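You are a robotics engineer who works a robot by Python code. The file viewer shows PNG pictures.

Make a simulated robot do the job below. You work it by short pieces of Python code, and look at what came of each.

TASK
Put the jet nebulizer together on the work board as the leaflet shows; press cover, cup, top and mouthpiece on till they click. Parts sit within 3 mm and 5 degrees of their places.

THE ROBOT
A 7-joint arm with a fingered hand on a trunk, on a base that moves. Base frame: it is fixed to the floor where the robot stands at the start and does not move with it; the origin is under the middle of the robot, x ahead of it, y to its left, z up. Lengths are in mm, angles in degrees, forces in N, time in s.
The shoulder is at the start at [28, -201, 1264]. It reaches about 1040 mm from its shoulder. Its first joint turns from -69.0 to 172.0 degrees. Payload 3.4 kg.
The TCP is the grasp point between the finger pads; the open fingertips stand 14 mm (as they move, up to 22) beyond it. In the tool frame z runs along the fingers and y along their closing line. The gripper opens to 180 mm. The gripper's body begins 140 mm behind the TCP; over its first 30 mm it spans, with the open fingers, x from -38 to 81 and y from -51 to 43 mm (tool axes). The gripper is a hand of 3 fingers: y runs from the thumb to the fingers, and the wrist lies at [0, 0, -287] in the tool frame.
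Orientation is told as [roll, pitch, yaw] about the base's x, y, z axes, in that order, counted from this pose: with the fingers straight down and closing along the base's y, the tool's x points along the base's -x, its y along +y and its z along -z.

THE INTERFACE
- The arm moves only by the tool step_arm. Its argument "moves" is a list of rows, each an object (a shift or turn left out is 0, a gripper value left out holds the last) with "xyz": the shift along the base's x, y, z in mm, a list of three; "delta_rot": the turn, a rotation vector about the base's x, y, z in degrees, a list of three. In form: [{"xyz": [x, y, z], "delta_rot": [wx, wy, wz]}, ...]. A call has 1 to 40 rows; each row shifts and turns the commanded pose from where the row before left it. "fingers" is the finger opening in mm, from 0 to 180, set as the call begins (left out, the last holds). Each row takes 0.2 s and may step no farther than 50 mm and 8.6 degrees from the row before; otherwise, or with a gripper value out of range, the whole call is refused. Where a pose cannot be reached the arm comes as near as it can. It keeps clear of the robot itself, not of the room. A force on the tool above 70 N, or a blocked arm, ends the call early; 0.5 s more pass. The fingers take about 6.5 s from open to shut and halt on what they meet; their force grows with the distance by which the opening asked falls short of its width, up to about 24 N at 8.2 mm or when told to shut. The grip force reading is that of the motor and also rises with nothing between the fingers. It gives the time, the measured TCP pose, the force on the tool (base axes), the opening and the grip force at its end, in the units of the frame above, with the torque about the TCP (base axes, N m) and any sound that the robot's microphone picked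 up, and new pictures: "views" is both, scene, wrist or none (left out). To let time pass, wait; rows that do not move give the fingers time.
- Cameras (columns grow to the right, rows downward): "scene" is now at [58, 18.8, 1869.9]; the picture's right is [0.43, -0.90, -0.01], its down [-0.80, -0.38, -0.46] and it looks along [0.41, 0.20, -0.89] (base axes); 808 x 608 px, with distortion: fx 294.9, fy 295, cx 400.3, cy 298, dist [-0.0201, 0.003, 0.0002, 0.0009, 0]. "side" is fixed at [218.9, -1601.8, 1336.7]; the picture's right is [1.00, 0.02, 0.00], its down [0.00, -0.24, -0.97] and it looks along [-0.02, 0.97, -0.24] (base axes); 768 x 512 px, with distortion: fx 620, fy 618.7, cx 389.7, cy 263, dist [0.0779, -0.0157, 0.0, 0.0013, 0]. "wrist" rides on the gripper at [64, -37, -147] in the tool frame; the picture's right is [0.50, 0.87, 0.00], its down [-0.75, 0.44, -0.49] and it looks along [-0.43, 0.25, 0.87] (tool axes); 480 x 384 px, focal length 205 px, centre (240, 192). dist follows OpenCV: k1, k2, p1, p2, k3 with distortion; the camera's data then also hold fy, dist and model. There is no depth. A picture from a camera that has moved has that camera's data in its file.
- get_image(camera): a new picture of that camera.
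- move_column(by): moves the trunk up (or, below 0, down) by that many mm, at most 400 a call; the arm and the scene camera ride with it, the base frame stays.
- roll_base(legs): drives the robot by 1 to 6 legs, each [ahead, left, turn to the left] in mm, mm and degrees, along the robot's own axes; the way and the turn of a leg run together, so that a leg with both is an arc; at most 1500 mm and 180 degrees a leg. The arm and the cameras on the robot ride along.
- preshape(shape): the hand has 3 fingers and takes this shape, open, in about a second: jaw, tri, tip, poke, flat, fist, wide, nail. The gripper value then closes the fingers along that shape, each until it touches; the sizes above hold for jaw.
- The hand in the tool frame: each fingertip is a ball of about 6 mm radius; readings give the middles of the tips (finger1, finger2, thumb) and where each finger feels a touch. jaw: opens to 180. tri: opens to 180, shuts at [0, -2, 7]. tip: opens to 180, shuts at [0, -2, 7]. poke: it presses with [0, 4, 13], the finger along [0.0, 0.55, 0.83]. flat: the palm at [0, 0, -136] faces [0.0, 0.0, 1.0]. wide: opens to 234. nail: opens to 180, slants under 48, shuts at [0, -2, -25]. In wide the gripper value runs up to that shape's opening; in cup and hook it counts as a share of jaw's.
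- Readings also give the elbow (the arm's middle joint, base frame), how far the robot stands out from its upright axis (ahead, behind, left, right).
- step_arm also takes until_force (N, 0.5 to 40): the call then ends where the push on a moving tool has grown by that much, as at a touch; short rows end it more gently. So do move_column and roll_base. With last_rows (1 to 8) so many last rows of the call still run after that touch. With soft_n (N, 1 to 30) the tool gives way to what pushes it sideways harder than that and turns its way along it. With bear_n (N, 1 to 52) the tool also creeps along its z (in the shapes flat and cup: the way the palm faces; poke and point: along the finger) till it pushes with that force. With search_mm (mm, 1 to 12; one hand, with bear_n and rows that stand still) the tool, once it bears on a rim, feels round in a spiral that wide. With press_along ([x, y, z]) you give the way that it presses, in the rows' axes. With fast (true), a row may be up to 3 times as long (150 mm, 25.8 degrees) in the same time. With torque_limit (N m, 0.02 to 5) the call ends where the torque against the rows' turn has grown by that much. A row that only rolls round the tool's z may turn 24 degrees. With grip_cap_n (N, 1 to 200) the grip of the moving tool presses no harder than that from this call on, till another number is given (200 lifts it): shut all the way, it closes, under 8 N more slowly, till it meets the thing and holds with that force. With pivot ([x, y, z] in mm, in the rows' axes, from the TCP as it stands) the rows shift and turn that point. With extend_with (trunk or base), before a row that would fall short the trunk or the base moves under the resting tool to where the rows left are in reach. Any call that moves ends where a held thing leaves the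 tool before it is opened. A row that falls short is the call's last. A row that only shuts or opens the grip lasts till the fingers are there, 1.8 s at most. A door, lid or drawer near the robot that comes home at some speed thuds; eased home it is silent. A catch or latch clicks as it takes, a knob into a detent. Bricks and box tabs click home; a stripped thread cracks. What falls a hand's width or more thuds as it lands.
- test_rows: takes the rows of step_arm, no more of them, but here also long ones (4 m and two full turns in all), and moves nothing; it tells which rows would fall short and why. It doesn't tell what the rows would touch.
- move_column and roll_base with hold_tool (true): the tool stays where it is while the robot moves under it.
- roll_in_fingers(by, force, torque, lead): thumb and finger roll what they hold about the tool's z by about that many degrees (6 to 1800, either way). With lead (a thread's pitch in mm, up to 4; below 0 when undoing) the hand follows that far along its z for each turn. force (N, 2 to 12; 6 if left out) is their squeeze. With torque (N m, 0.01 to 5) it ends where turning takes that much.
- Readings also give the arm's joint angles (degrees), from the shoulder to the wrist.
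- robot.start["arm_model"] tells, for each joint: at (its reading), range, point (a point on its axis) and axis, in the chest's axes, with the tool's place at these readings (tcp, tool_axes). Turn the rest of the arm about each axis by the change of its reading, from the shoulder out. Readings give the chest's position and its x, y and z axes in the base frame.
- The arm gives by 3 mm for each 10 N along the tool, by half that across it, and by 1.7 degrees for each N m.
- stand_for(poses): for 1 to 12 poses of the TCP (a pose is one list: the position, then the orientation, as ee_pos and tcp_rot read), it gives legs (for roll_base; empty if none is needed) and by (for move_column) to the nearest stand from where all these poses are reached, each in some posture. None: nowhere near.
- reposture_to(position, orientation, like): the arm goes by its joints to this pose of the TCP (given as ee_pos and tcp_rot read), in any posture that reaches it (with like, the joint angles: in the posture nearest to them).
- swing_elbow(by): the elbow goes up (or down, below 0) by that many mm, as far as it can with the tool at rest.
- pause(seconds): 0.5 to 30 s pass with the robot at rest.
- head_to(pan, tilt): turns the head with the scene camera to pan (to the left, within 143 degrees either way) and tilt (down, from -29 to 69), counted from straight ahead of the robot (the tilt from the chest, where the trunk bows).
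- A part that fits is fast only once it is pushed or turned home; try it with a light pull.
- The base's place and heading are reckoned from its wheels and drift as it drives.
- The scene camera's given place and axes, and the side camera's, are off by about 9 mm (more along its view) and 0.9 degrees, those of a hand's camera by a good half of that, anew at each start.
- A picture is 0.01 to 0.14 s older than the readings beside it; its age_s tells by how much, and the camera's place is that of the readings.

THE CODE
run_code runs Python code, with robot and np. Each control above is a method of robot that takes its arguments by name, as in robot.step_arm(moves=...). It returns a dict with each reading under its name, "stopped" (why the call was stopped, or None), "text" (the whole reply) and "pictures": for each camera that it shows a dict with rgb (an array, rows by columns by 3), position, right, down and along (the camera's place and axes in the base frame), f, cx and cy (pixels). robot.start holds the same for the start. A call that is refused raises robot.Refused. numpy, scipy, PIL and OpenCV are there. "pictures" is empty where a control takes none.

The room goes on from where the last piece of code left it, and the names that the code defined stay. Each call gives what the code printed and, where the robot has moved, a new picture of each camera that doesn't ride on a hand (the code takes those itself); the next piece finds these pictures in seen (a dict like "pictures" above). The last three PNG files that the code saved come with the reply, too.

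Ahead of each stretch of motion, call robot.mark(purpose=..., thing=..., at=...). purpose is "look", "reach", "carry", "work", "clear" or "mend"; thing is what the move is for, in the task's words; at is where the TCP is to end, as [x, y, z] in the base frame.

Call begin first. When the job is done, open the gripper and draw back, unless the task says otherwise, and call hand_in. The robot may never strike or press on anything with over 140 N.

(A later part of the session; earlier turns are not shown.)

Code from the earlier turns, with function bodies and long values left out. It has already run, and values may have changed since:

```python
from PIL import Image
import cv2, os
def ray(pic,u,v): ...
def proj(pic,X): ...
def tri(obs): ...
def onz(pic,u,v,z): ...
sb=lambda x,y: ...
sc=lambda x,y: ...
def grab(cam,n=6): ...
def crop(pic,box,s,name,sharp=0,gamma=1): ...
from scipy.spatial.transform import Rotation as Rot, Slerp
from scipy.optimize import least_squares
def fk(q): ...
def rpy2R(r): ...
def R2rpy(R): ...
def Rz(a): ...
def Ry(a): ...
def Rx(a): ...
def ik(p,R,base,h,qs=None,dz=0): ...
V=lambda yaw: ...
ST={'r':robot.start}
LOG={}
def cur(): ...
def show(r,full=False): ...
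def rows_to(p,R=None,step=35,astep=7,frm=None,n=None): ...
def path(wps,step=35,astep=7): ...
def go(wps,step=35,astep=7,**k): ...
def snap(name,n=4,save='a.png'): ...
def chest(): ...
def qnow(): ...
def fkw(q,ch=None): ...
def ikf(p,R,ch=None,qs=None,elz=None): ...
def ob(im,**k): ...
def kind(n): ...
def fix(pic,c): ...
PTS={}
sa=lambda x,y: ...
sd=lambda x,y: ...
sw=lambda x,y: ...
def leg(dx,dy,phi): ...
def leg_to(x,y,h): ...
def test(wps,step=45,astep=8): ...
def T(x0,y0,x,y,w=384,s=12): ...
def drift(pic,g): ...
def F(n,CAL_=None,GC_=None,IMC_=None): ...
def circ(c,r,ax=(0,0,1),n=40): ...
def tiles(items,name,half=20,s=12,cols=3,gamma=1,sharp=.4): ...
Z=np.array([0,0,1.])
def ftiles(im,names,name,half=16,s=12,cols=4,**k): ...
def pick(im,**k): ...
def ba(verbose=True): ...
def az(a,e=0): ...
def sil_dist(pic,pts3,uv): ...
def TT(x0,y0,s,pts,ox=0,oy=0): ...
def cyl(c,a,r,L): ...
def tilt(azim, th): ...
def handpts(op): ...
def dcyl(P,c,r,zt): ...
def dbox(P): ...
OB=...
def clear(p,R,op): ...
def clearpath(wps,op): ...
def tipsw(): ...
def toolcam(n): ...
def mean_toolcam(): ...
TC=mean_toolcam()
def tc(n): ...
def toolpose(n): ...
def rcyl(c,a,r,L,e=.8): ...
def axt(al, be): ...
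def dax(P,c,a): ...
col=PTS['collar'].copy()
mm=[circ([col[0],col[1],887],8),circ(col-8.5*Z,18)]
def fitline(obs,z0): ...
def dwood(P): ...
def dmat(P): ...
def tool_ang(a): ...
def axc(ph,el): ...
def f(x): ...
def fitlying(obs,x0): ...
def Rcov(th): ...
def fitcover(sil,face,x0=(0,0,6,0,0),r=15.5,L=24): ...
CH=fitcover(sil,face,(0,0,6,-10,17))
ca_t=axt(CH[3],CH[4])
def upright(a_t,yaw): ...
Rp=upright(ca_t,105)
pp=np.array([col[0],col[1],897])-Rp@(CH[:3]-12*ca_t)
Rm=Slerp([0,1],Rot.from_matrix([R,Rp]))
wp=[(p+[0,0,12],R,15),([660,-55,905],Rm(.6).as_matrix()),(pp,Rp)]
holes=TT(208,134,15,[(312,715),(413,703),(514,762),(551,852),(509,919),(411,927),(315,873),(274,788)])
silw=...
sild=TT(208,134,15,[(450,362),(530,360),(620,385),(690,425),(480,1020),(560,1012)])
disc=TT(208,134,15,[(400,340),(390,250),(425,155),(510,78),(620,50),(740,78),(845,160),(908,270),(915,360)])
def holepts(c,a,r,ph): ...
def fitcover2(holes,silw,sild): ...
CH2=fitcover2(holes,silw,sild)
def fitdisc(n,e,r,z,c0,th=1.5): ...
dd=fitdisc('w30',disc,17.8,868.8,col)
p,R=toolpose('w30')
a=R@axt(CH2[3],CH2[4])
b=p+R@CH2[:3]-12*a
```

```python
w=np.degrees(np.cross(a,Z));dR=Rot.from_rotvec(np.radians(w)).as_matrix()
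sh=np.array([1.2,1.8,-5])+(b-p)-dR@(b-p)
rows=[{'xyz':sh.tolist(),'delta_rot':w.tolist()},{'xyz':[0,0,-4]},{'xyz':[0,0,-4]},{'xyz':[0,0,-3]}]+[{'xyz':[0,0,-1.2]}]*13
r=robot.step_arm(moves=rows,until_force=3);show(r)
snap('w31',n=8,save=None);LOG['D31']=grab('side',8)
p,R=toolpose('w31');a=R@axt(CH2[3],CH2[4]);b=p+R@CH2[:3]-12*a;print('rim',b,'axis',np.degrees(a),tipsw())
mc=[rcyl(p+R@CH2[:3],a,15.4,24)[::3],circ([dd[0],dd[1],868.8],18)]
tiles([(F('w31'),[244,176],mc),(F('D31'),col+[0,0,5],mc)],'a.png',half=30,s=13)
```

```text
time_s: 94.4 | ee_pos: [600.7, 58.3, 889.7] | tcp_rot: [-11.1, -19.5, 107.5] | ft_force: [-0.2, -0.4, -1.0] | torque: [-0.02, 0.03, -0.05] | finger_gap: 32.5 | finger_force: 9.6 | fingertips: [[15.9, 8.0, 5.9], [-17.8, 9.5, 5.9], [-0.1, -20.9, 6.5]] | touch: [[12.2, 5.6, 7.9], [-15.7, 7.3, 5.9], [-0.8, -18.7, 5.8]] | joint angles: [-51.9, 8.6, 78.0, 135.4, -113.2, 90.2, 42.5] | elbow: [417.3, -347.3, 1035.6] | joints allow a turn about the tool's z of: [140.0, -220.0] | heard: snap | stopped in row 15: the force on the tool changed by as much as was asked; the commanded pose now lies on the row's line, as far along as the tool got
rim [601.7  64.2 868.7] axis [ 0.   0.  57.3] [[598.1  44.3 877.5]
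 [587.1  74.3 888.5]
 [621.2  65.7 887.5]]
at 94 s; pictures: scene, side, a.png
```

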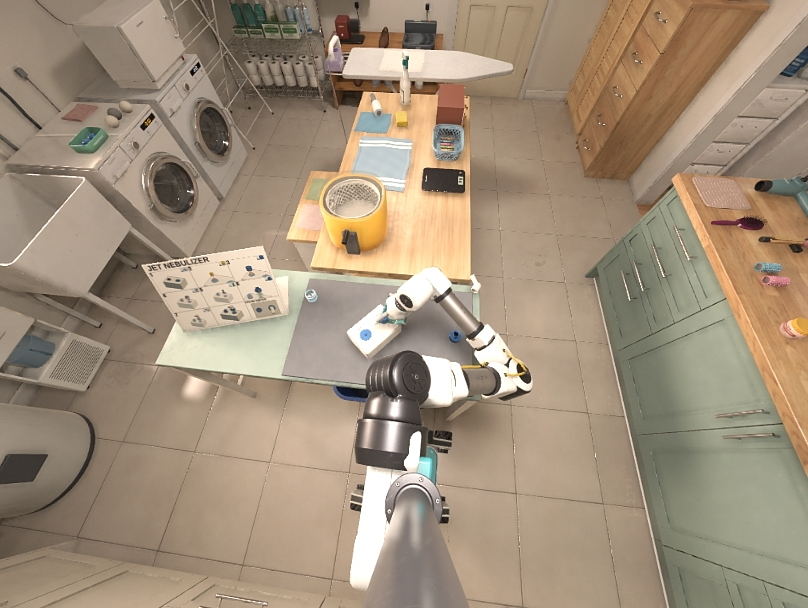

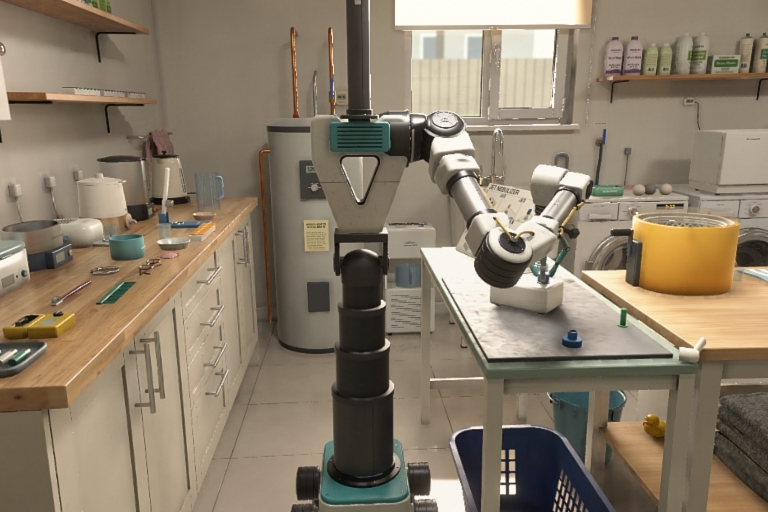

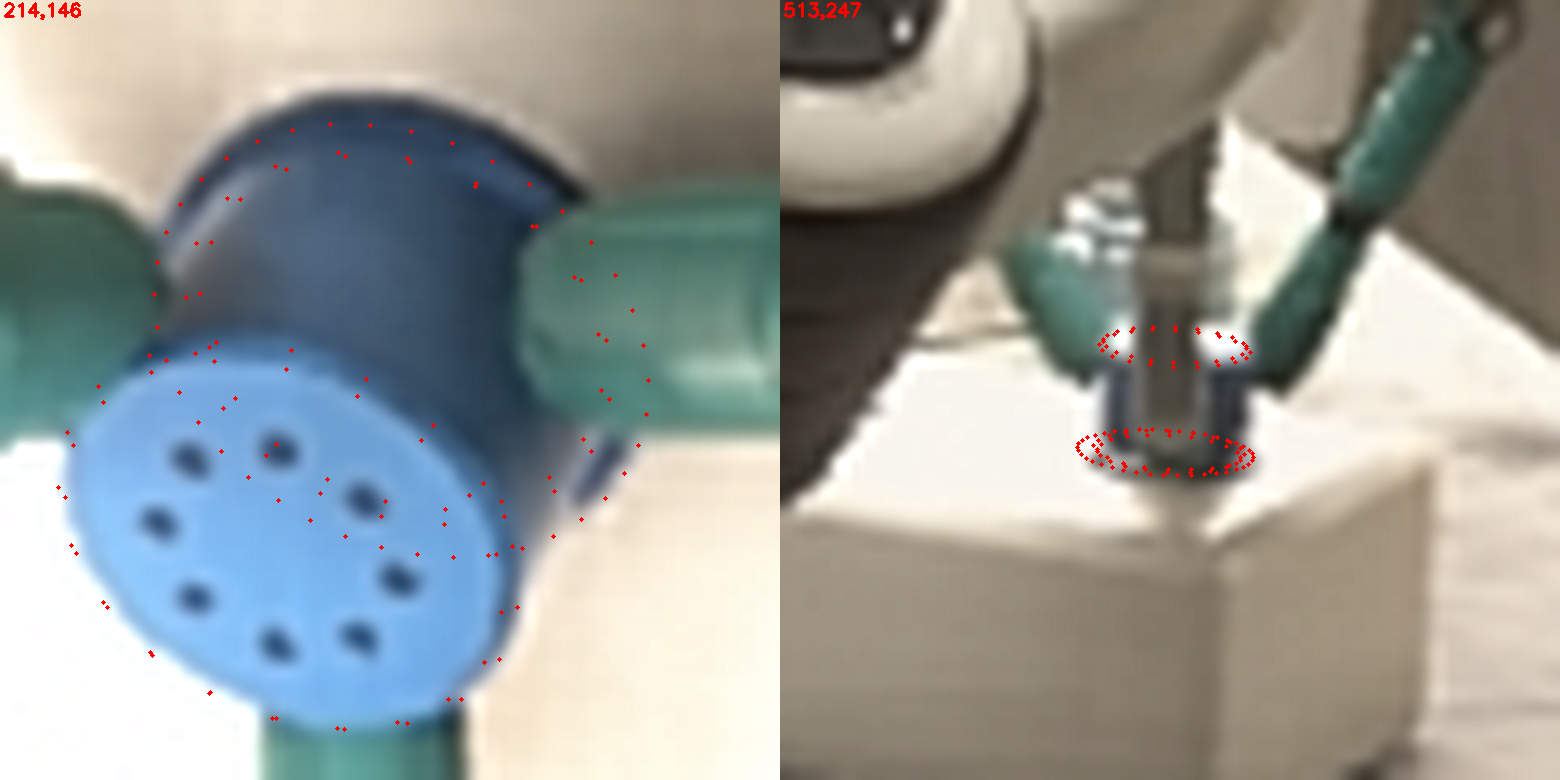

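```python
robot.mark(purpose='work',thing='cover',at=cur()[0].tolist())
r=robot.step_arm(moves=[{'xyz':[0,0,-1]}]*5,until_force=6);show(r)
snap('w32',n=6,save=None)
r=robot.step_arm(moves=[{'xyz':[0,0,1]}]*5,until_force=4);show(r)
snap('w33',n=6,save=None)
tiles([(F(n),[244,176]) for n in('w31','w32','w33')],'a.png',half=30,s=8)
```

```text
time_s: 96.1 | ee_pos: [599.6, 58.3, 889.6] | tcp_rot: [-11.2, -19.5, 107.5] | ft_force: [0.3, -1.7, 2.0] | torque: [-0.02, 0.0, 0.02] | finger_gap: 33.1 | finger_force: 9.9 | fingertips: [[15.9, 8.0, 5.9], [-18.2, 9.0, 5.7], [-0.1, -20.9, 6.5]] | touch: [[11.6, 6.1, 7.2], [-14.6, 6.6, 6.1], [-0.7, -18.7, 6.2]] | joint angles: [-51.8, 8.4, 77.8, 135.3, -113.3, 90.0, 42.3] | elbow: [417.3, -347.3, 1035.6] | joints allow a turn about the tool's z of: [140.0, -220.0] | stopped in row 5: the force on the tool changed by as much as was asked; the commanded pose now lies on the row's line, as far along as the tool got
time_s: 97.7 | ee_pos: [598.9, 59.4, 890.5] | tcp_rot: [-11.1, -19.5, 107.4] | ft_force: [0.7, -2.1, -0.8] | torque: [-0.05, 0.02, -0.01] | finger_gap: 31.9 | finger_force: 10.1 | fingertips: [[16.1, 7.7, 6.6], [-16.4, 9.6, 6.5], [-0.1, -20.9, 6.5]] | touch: [[12.7, 5.9, 7.1], [-13.1, 7.6, 5.3], [-1.4, -16.9, 6.2]] | joint angles: [-51.9, 8.7, 77.9, 135.4, -113.2, 90.2, 42.7] | elbow: [415.5, -347.1, 1033.8] | joints allow a turn about the tool's z of: [140.0, -220.0] | stopped in row 5: the force on the tool changed by as much as was asked; the commanded pose now lies on the row's line, as far along as the tool got
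at 98 s; pictures: scene, side, a.png
```

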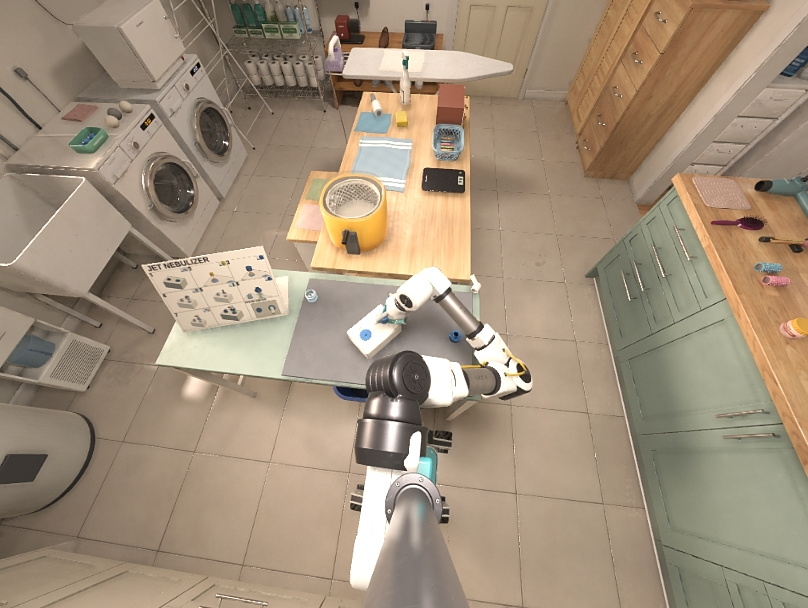

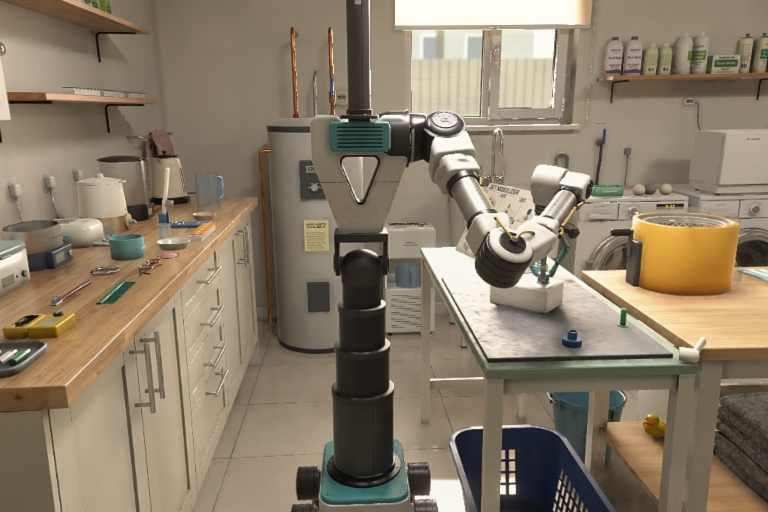

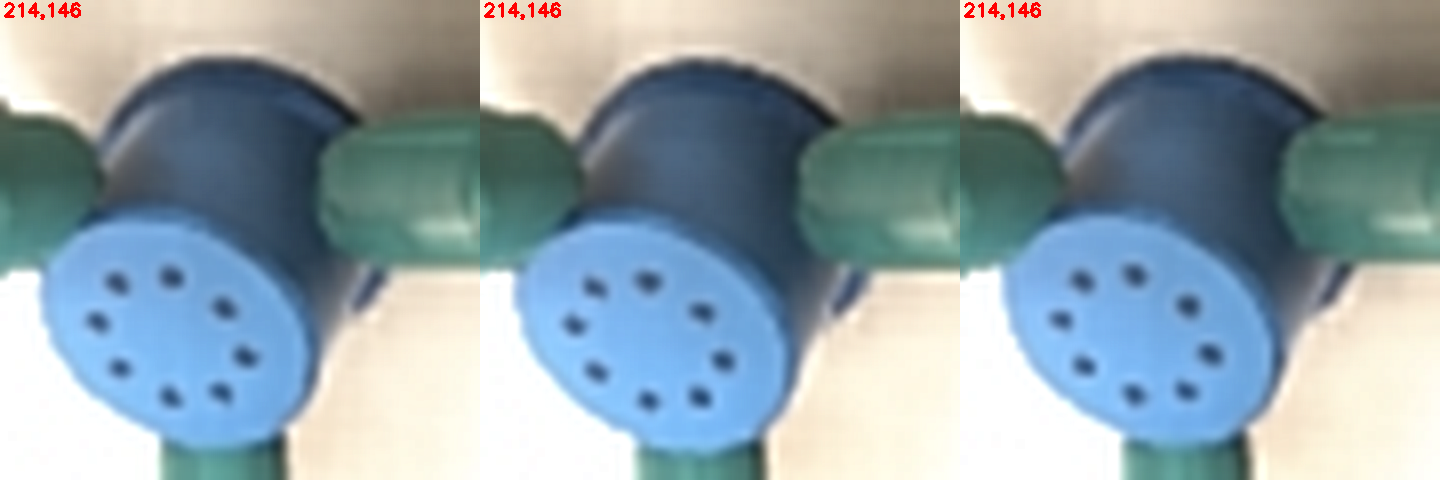

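```python
PTS['cup']=tri([(F('w16'),422/2.5,795/2.5),(F('w14'),405/2.5,758/2.5),(F('S0'),392,260.5),(F('D0'),541,263)])[0];print(PTS['cup'])
tiles([(F(n),PTS['cup']-[0,0,20]) for n in('w16','w14','w4','D0','S0','S8')],'a.png',half=22,s=11)
LF={'BR':tri([(F('S0'),245+975/8,190+688/8),(F('D1') if 'D1' in LOG else F('D0'),450+590/10,180+930/10)]),'TR':tri([(F('S0'),245+960/8,190+120/8),(F('D0'),450+1022/10,180+155/10)]),'TL':tri([(F('S0'),245+98/8,190+90/8),(F('D0'),450+400/10,180+30/10)]),'BL':tri([(F('S0'),245+226/8,190+640/8),(F('D0'),450+57/10,180+692/10)])}
print(LF)
crop(F('w16'),(130,290,250,384),9,'b.png',.3)
```

```text
[666.8 383.9 840.2]
{'BR': (array([578.5, 463.9, 787.4]), [1.0113052241288978, 1.0113052241289677]), 'TR': (array([ 723.3,  519.3, 1045.8]), [2.085583259329322, 2.0855832593292885]), 'TL': (array([ 566.3,  912.3, 1042.7]), [0.6880113393209916, 0.6880113393209812]), 'BL': (array([428.6, 856.9, 782.1]), [0.07991295661864413, 0.0799129566186317])}
at 98 s; pictures: a.png, b.png
```

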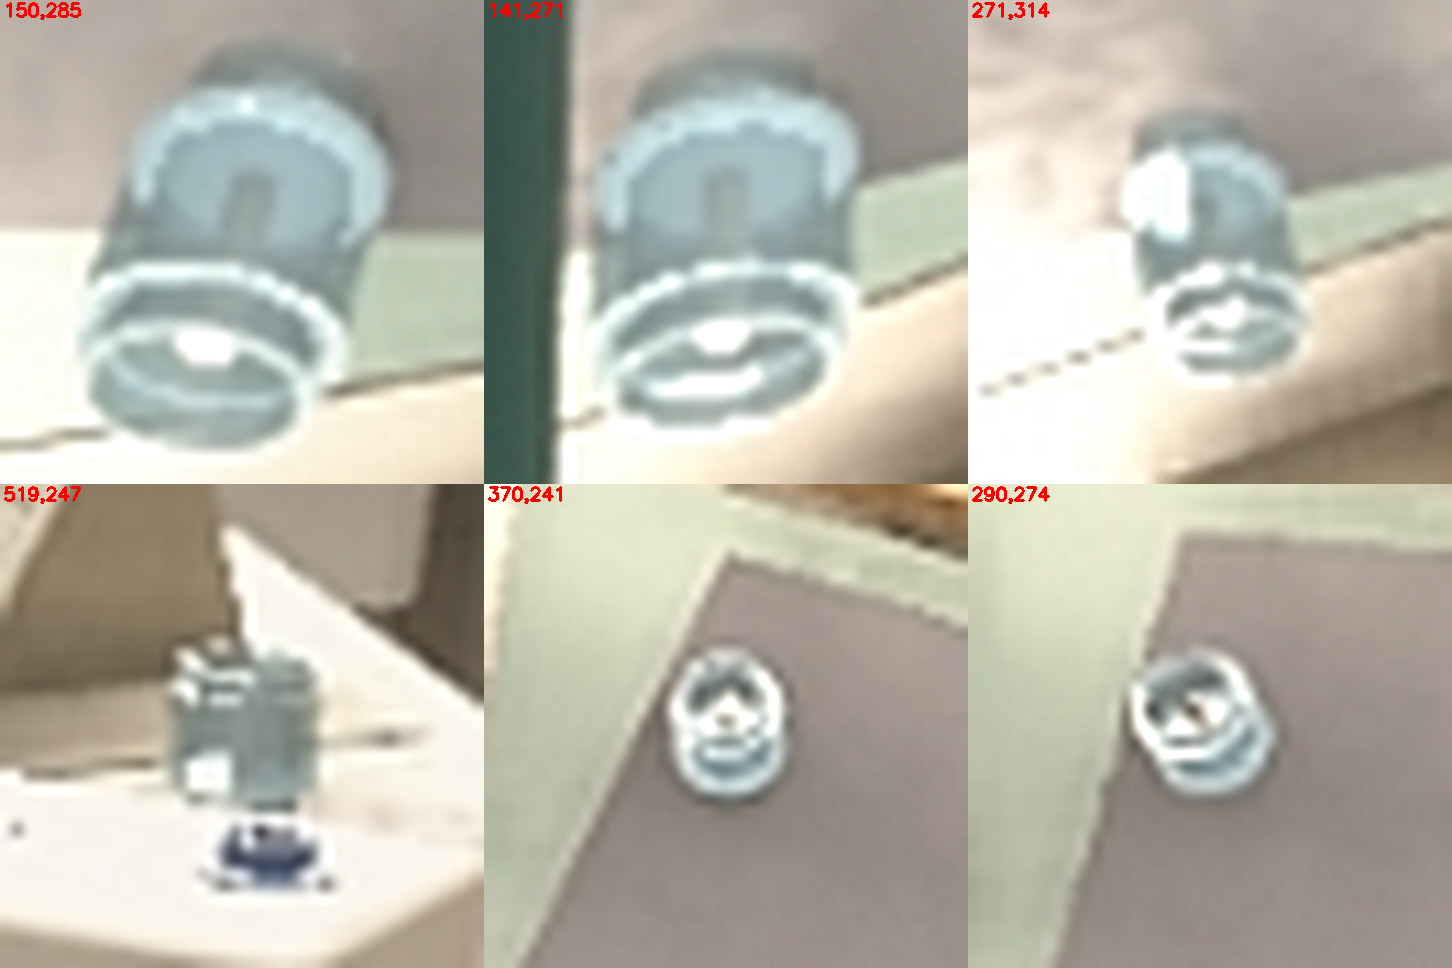

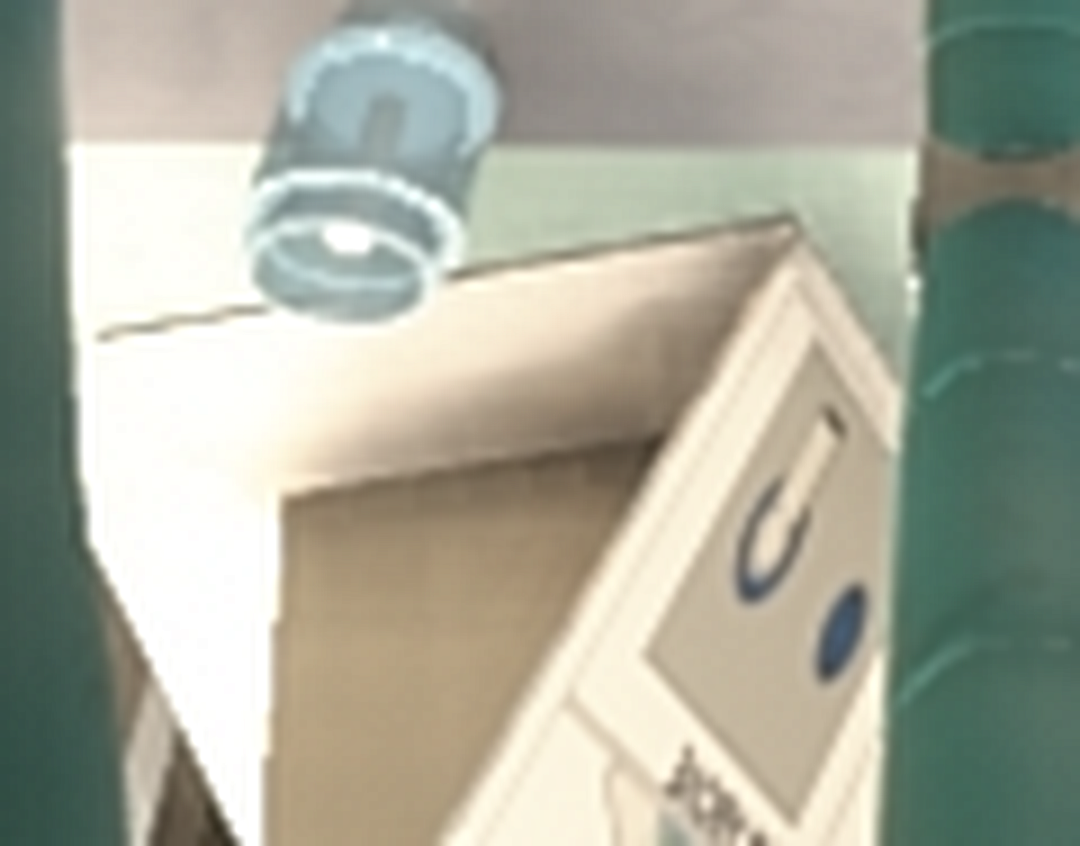

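```python
La,Lb=LF['BR'][0],LF['TR'][0]
def dleaf(P):
    return (La-P)@az(111)
OB['leaf']=dleaf
OB['cover']=lambda P:dcyl(P,col,15.5,893)
p,R=cur();cup=PTS['cup']
robot.mark(purpose='clear',thing='cover',at=(p+[0,-4,36]).tolist())
r=robot.step_arm(moves=[{},{'xyz':[0,0,2]},{'xyz':[0,0,4]},{'xyz':[0,-2,14]},{'xyz':[0,-2,16]}],fingers=58);show(r)
snap('w34',n=6,save=None);LOG['D34']=grab('side',6)
robot.mark(purpose='reach',thing='cup',at=[cup[0],cup[1],834])
wp=[([640,300,915],V(80))]
print(clearpath(wp+[([cup[0],cup[1],880],V(80)),([cup[0],cup[1],834],V(80))],58))
if test(wp+[([cup[0],cup[1],880],V(80)),([cup[0],cup[1],834],V(80))],40,7):
    go(wp,step=40)
    snap('w35',n=8,save='b.png');LOG['D35']=grab('side',6)
    mc=[circ([col[0],col[1],892.8],15.4),circ([col[0],col[1],868.8],18)]
    tiles([(F('w34'),col,mc),(F('D35'),col,mc)],'a.png',half=28,s=12)
```

```text
time_s: 100.4 | ee_pos: [599.7, 54.9, 926.9] | tcp_rot: [-11.2, -19.5, 107.5] | ft_force: [-0.4, -0.1, 0.2] | torque: [-0.01, -0.02, -0.01] | finger_gap: 58.1 | finger_force: 0.0 | fingertips: [[31.1, 17.8, 7.6], [-30.1, 17.0, 7.0], [0.0, -35.6, 7.7]] | joint angles: [-53.3, 11.4, 83.3, 137.0, -108.1, 93.6, 45.7] | elbow: [435.5, -347.8, 1050.4] | joints allow a turn about the tool's z of: [130.0, -220.0]
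{'mat': 28.0, 'comp': 33.8, 'topdisc': 223.7, 'topout': 227.5, 'baffle': 209.2, 'fryer': 180.8, 'fryhandle': 73.5, 'wood': 107.8, 'green': 38.8, 'leaf': 36.3, 'cover': 6.8}
every row is in reach
time_s: 103.0 | ee_pos: [639.4, 301.8, 913.1] | tcp_rot: [-0.1, 0.1, 80.1] | ft_force: [0.3, -0.1, -0.7] | torque: [-0.04, -0.02, -0.05] | finger_gap: 58.1 | finger_force: 0.1 | fingertips: [[31.1, 17.8, 7.6], [-30.1, 17.0, 7.0], [0.0, -35.6, 7.7]] | joint angles: [-32.5, 74.4, 38.5, 97.8, -102.8, 95.2, 102.5] | elbow: [680.9, -50.8, 1182.2] | joints allow a turn about the tool's z of: [80.0, -270.0]
at 103 s; pictures: scene, side, b.png, a.png
```

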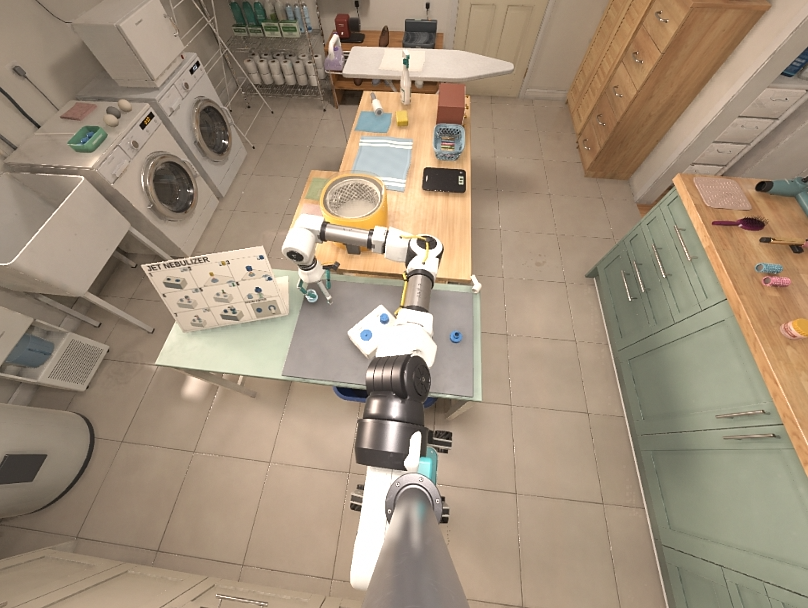

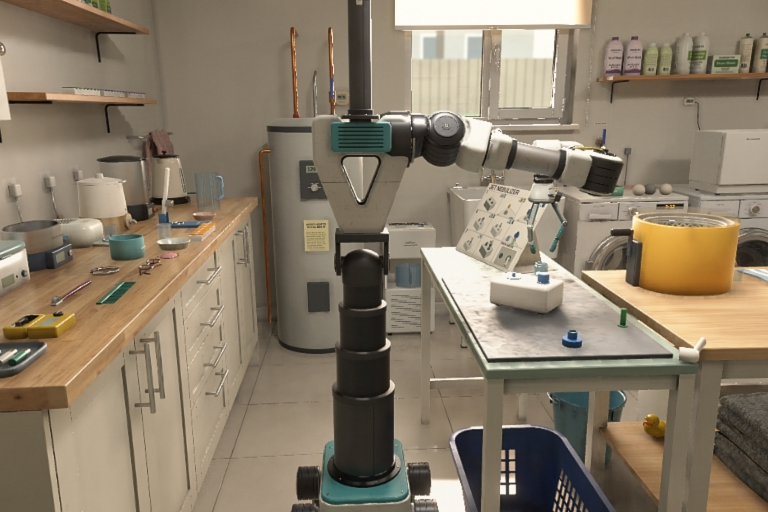

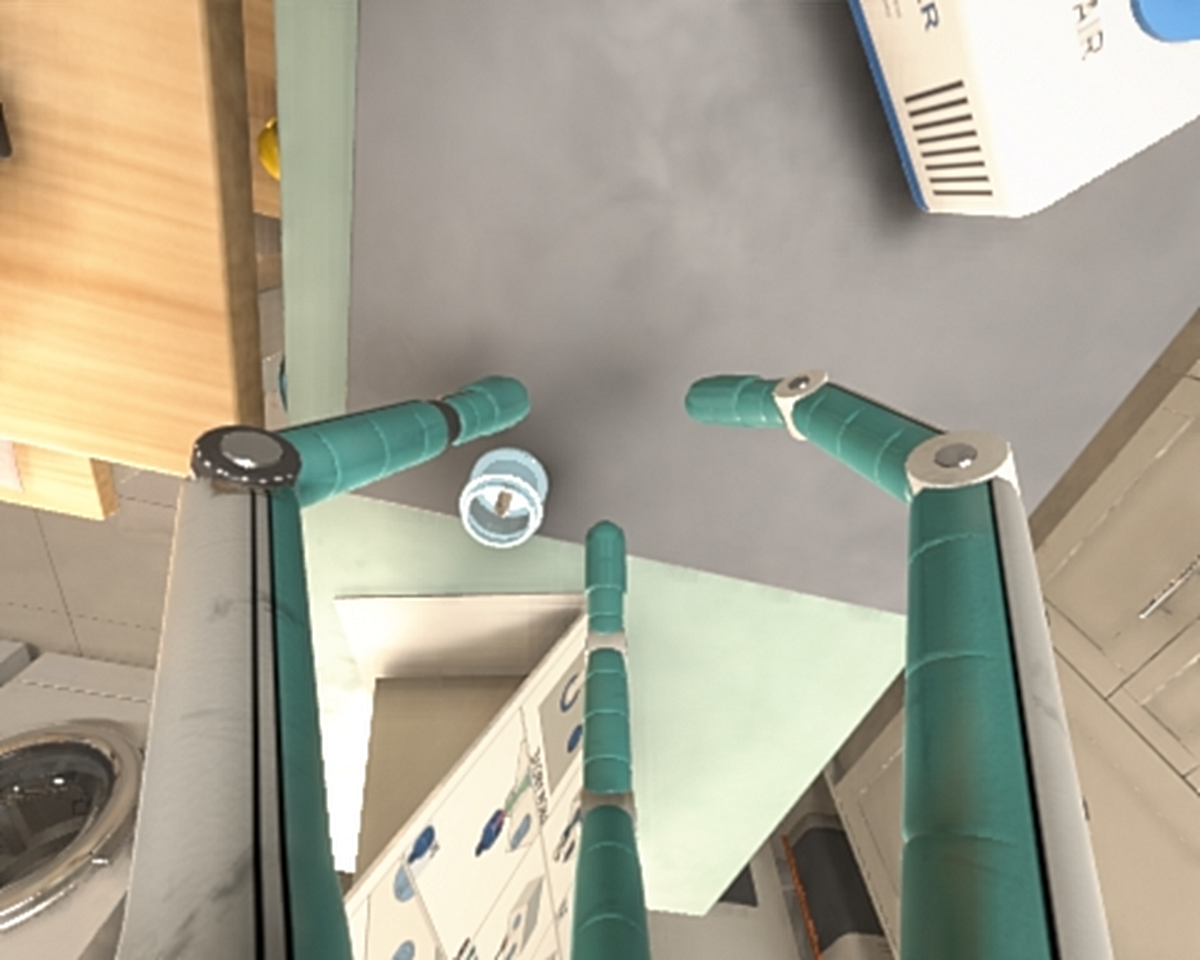

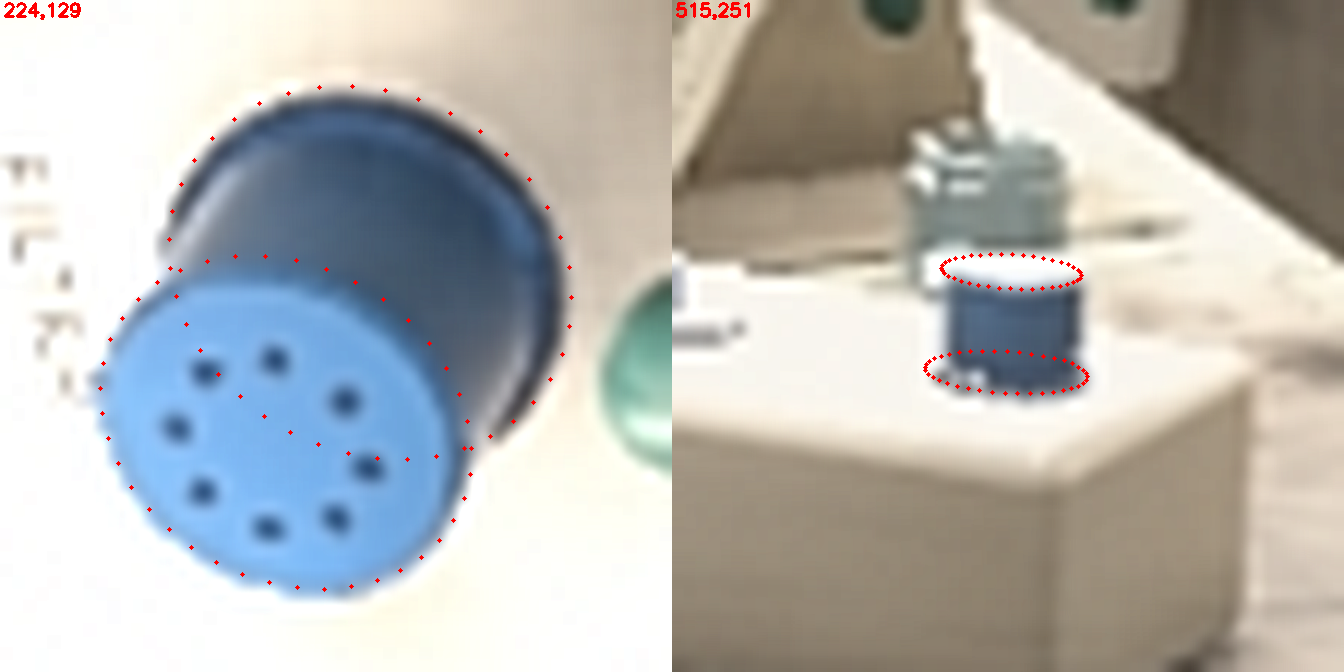

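```python
tiles([(F('w35'),cup-[0,0,12])],'a.png',half=26,s=18)
def rect(n,u0,u1,v0,v1,s):
    BL,BR,TL,TR=[LF[k][0] for k in('BL','BR','TL','TR')]
    eu=(BR-BL+TR-TL);eu/=np.linalg.norm(eu);ev=(BL-TL+BR-TR);ev-=eu*(ev@eu);ev/=np.linalg.norm(ev)
    U,Vv=np.meshgrid(np.arange(u0,u1,1/s),np.arange(v0,v1,1/s))
    X=BR+U.reshape(-1,1)*eu+Vv.reshape(-1,1)*ev
    uv=(proj(F(n),X)-.5).reshape(*U.shape,2).astype(np.float32)
    return cv2.remap(LOG[n]['rgb'],uv[...,0],uv[...,1],cv2.INTER_LANCZOS4)
a=[rect(n,-170,0,-125,0,3) for n in('w16','w14','w15','w8','w27','S0')]
Image.fromarray(np.vstack([np.hstack(a[:3]),np.hstack(a[3:])])).save('b.png')
a=[rect(n,-425,0,-305,0,1.8) for n in('w35','w9','w27','w30')]
Image.fromarray(np.vstack([np.hstack(a[:2]),np.hstack(a[2:])])).save('c.png')
```

```text
at 103 s; pictures: a.png, b.png, c.png
```

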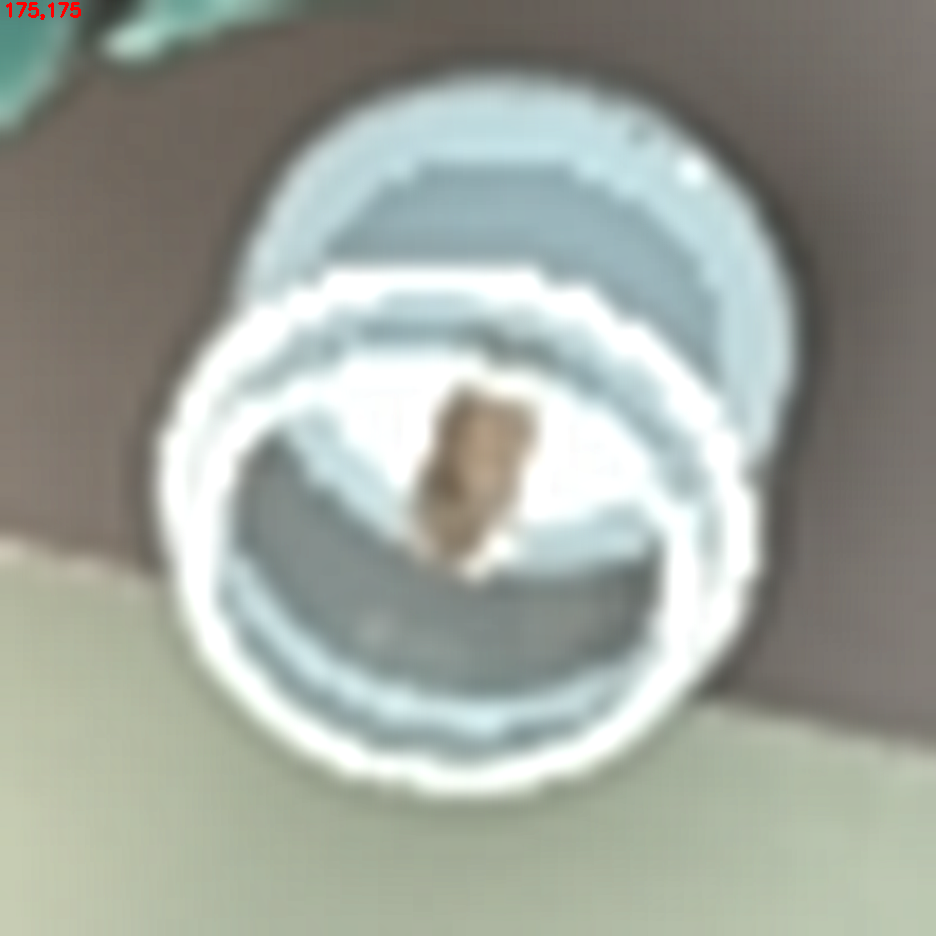

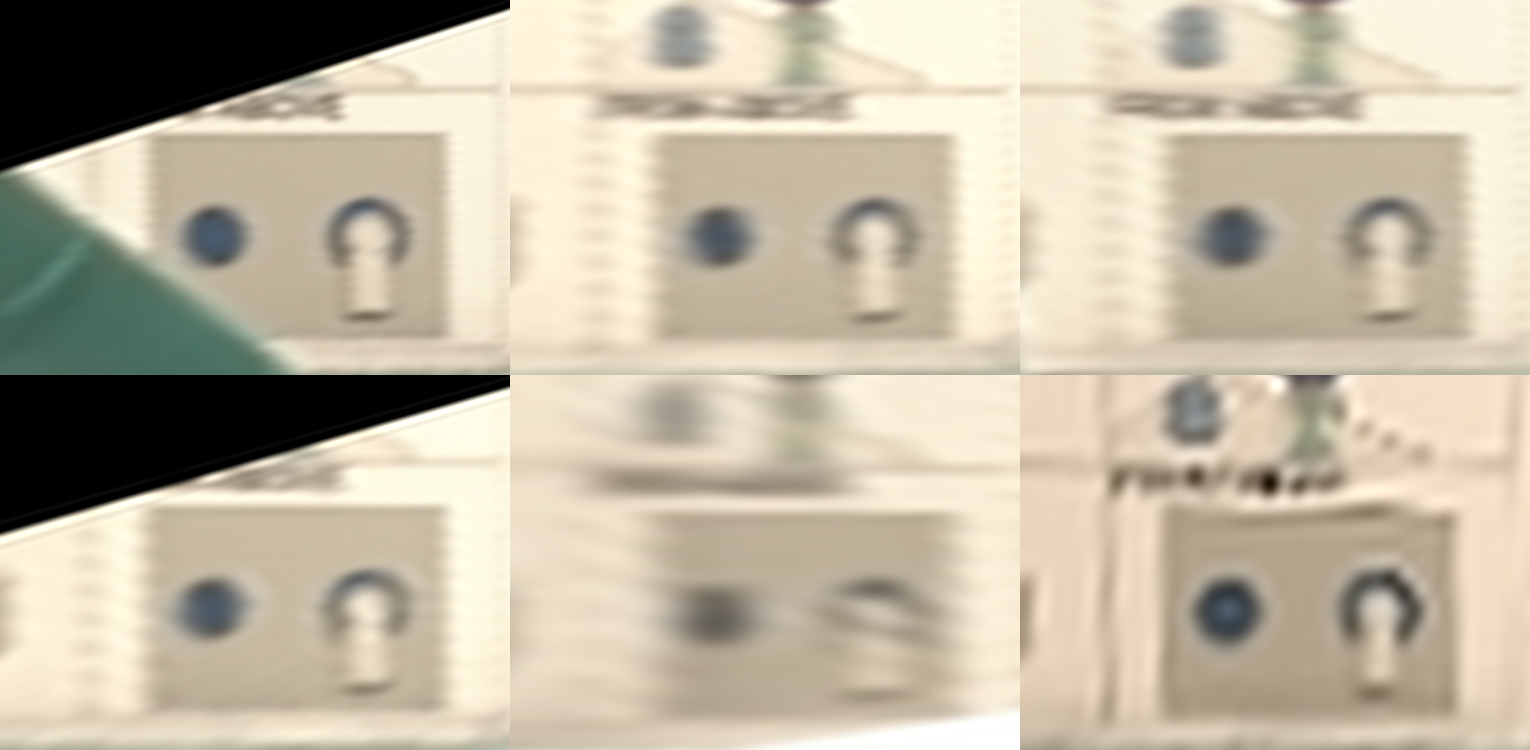

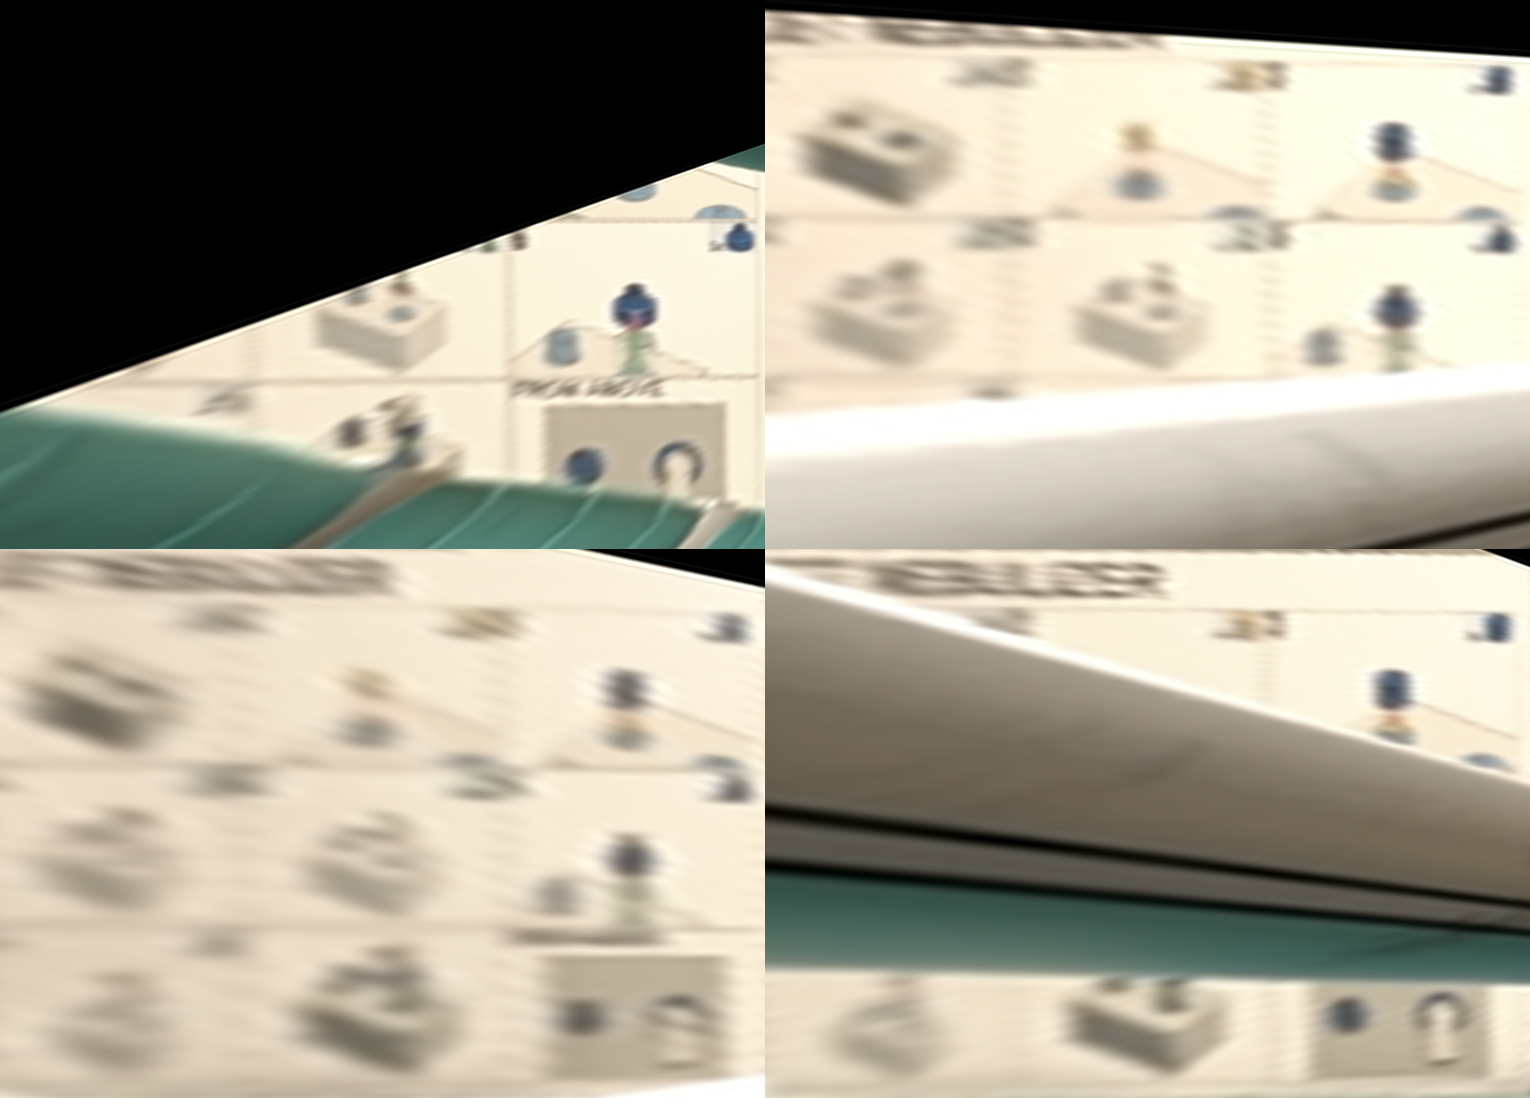

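```python
b35=TT(175,175,18,[(245,270),(305,155),(410,88),(520,70),(640,105),(745,195),(797,320),(782,430)])
s35=TT(175,175,18,[(158,480),(190,360),(290,285),(430,262),(570,280),(690,365),(755,490),(752,590)])
n35=TT(175,175,18,[(195,630),(290,738),(400,792),(490,797),(600,770),(690,695),(430,345),(260,410),(600,385)])
b16=TT(150,285,11,[(135,160),(170,108),(255,85),(350,120),(387,190)])
s16=TT(150,285,11,[(82,340),(120,280),(205,262),(310,295),(347,355)])
n16=TT(150,285,11,[(85,390),(130,432),(210,450),(280,438),(315,395),(190,322)])
def f(x):
    r=[]
    for n,b,s_,k,o in (('w35',b35,s35,n35,0),('w16',b16,s16,n16,x[7:9])):
        P=F(n);r+=[sil_dist(P,circ([x[0],x[1],x[2]],x[5],n=72),b+o),sil_dist(P,circ([x[0],x[1],x[3]],x[5],n=72),s_+o),sil_dist(P,circ([x[0],x[1],x[4]],x[6],n=72),k+o)]
    return np.r_[np.concatenate(r)/.3,x[7:9]/.5]
s=least_squares(f,[667,384,800,836,844,21,18,0,0]);print(s.x,np.sqrt(np.mean(s.fun**2)));CU=s.x
go([([CU[0],CU[1]-3,878],V(80))],step=35)
snap('w36',n=6,save=None)
mc=[circ([CU[0],CU[1],CU[2]],CU[5]),circ([CU[0],CU[1],CU[3]],CU[5]),circ([CU[0],CU[1],CU[4]],CU[6])]
p,R=toolpose('w36');print(p)
tiles([(F('w36'),[CU[0],CU[1],825],mc)],'a.png',half=36,s=13)
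```

```text
[666.2 382.4 808.9 837.6 844.5  21.7  18.9   0.1   0.6] 1.3249886406130966
time_s: 104.3 | ee_pos: [666.6, 377.7, 879.8] | tcp_rot: [-0.2, 0.2, 80.0] | ft_force: [0.0, 0.3, -0.5] | torque: [-0.01, 0.01, -0.03] | finger_gap: 58.1 | finger_force: 0.0 | fingertips: [[31.1, 17.8, 7.6], [-30.1, 17.0, 7.0], [0.0, -35.6, 7.7]] | joint angles: [-37.9, 100.6, 14.2, 80.2, -77.1, 66.7, 97.0] | elbow: [677.2, 45.0, 1306.0] | joints allow a turn about the tool's z of: [80.0, -260.0]
[667.  378.8 880.6]
at 104 s; pictures: scene, side, a.png
```

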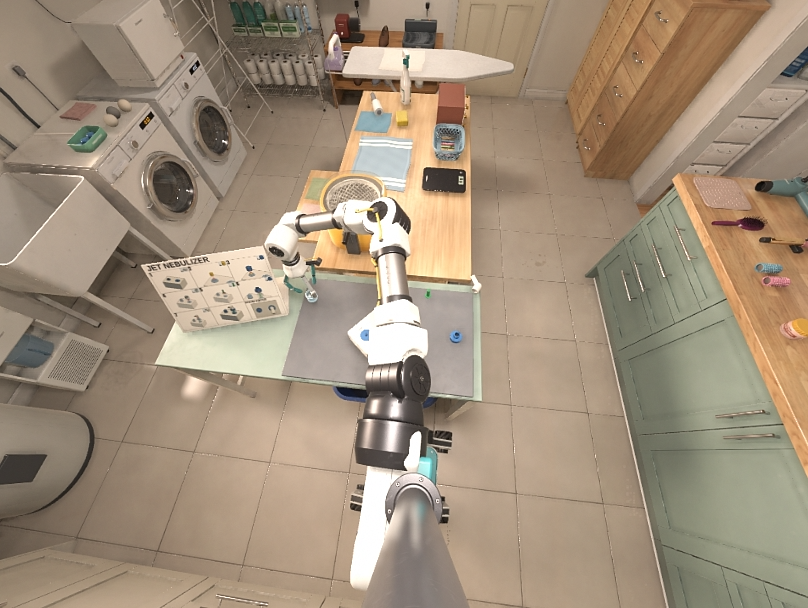

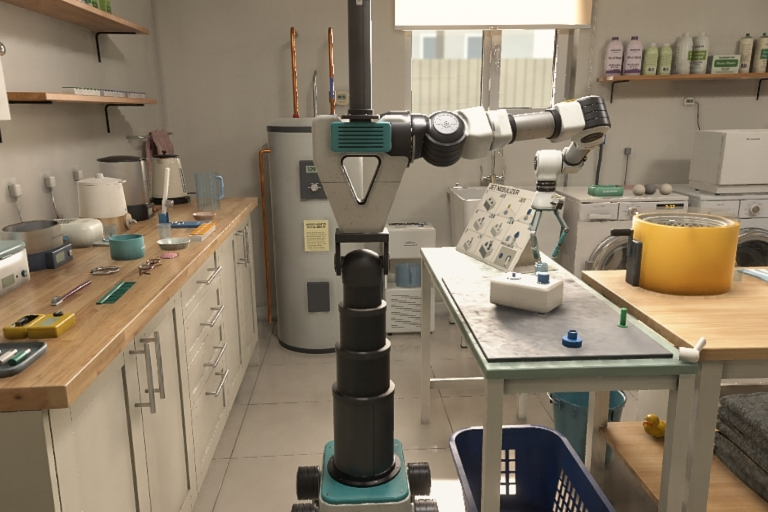

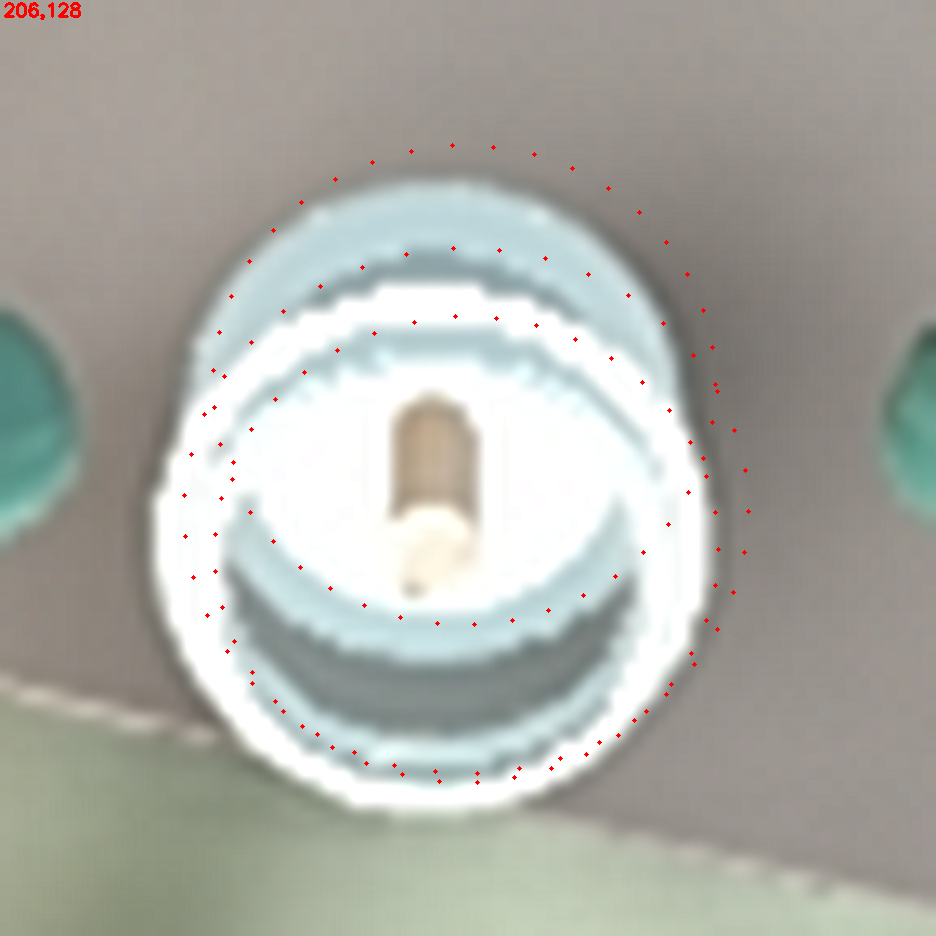

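```python
p,R=cur();t=p+[.7,7.0,0]
wp=[([t[0],t[1],862],V(80),10),([t[0],t[1],836],V(80),9)]
if test(wp): go(wp,until_force=4)
snap('w37',n=6,save=None);LOG['D37']=grab('side',4)
p,R=toolpose('w37');print(p)
def cupm(pz,o=(0,0)): return [circ([o[0],o[1],pz-CU[2]],CU[5]),circ([o[0],o[1],pz-CU[3]],CU[5]),circ([o[0],o[1],pz-CU[4]],CU[6])]
tiles([(tc('w37'),[243,176],cupm(p[2])+[np.array(ST['r']['fingertips'])]),(F('D37'),cup,[tipsw()])],'a.png',half=44,s=9)
```

```text
every row is in reach
time_s: 106.6 | ee_pos: [667.8, 385.8, 835.5] | tcp_rot: [0.1, -0.2, 80.0] | ft_force: [-0.6, 0.0, 0.0] | torque: [-0.01, -0.01, -0.03] | finger_gap: 58.1 | finger_force: 0.1 | fingertips: [[31.1, 17.8, 7.6], [-30.1, 17.0, 7.0], [0.0, -35.6, 7.7]] | joint angles: [-49.5, 104.7, 15.5, 77.0, -70.4, 57.3, 94.4] | elbow: [667.3, 73.3, 1306.5] | joints allow a turn about the tool's z of: [80.0, -260.0]
[667.7 384.7 835.8]
at 107 s; pictures: scene, side, a.png
```

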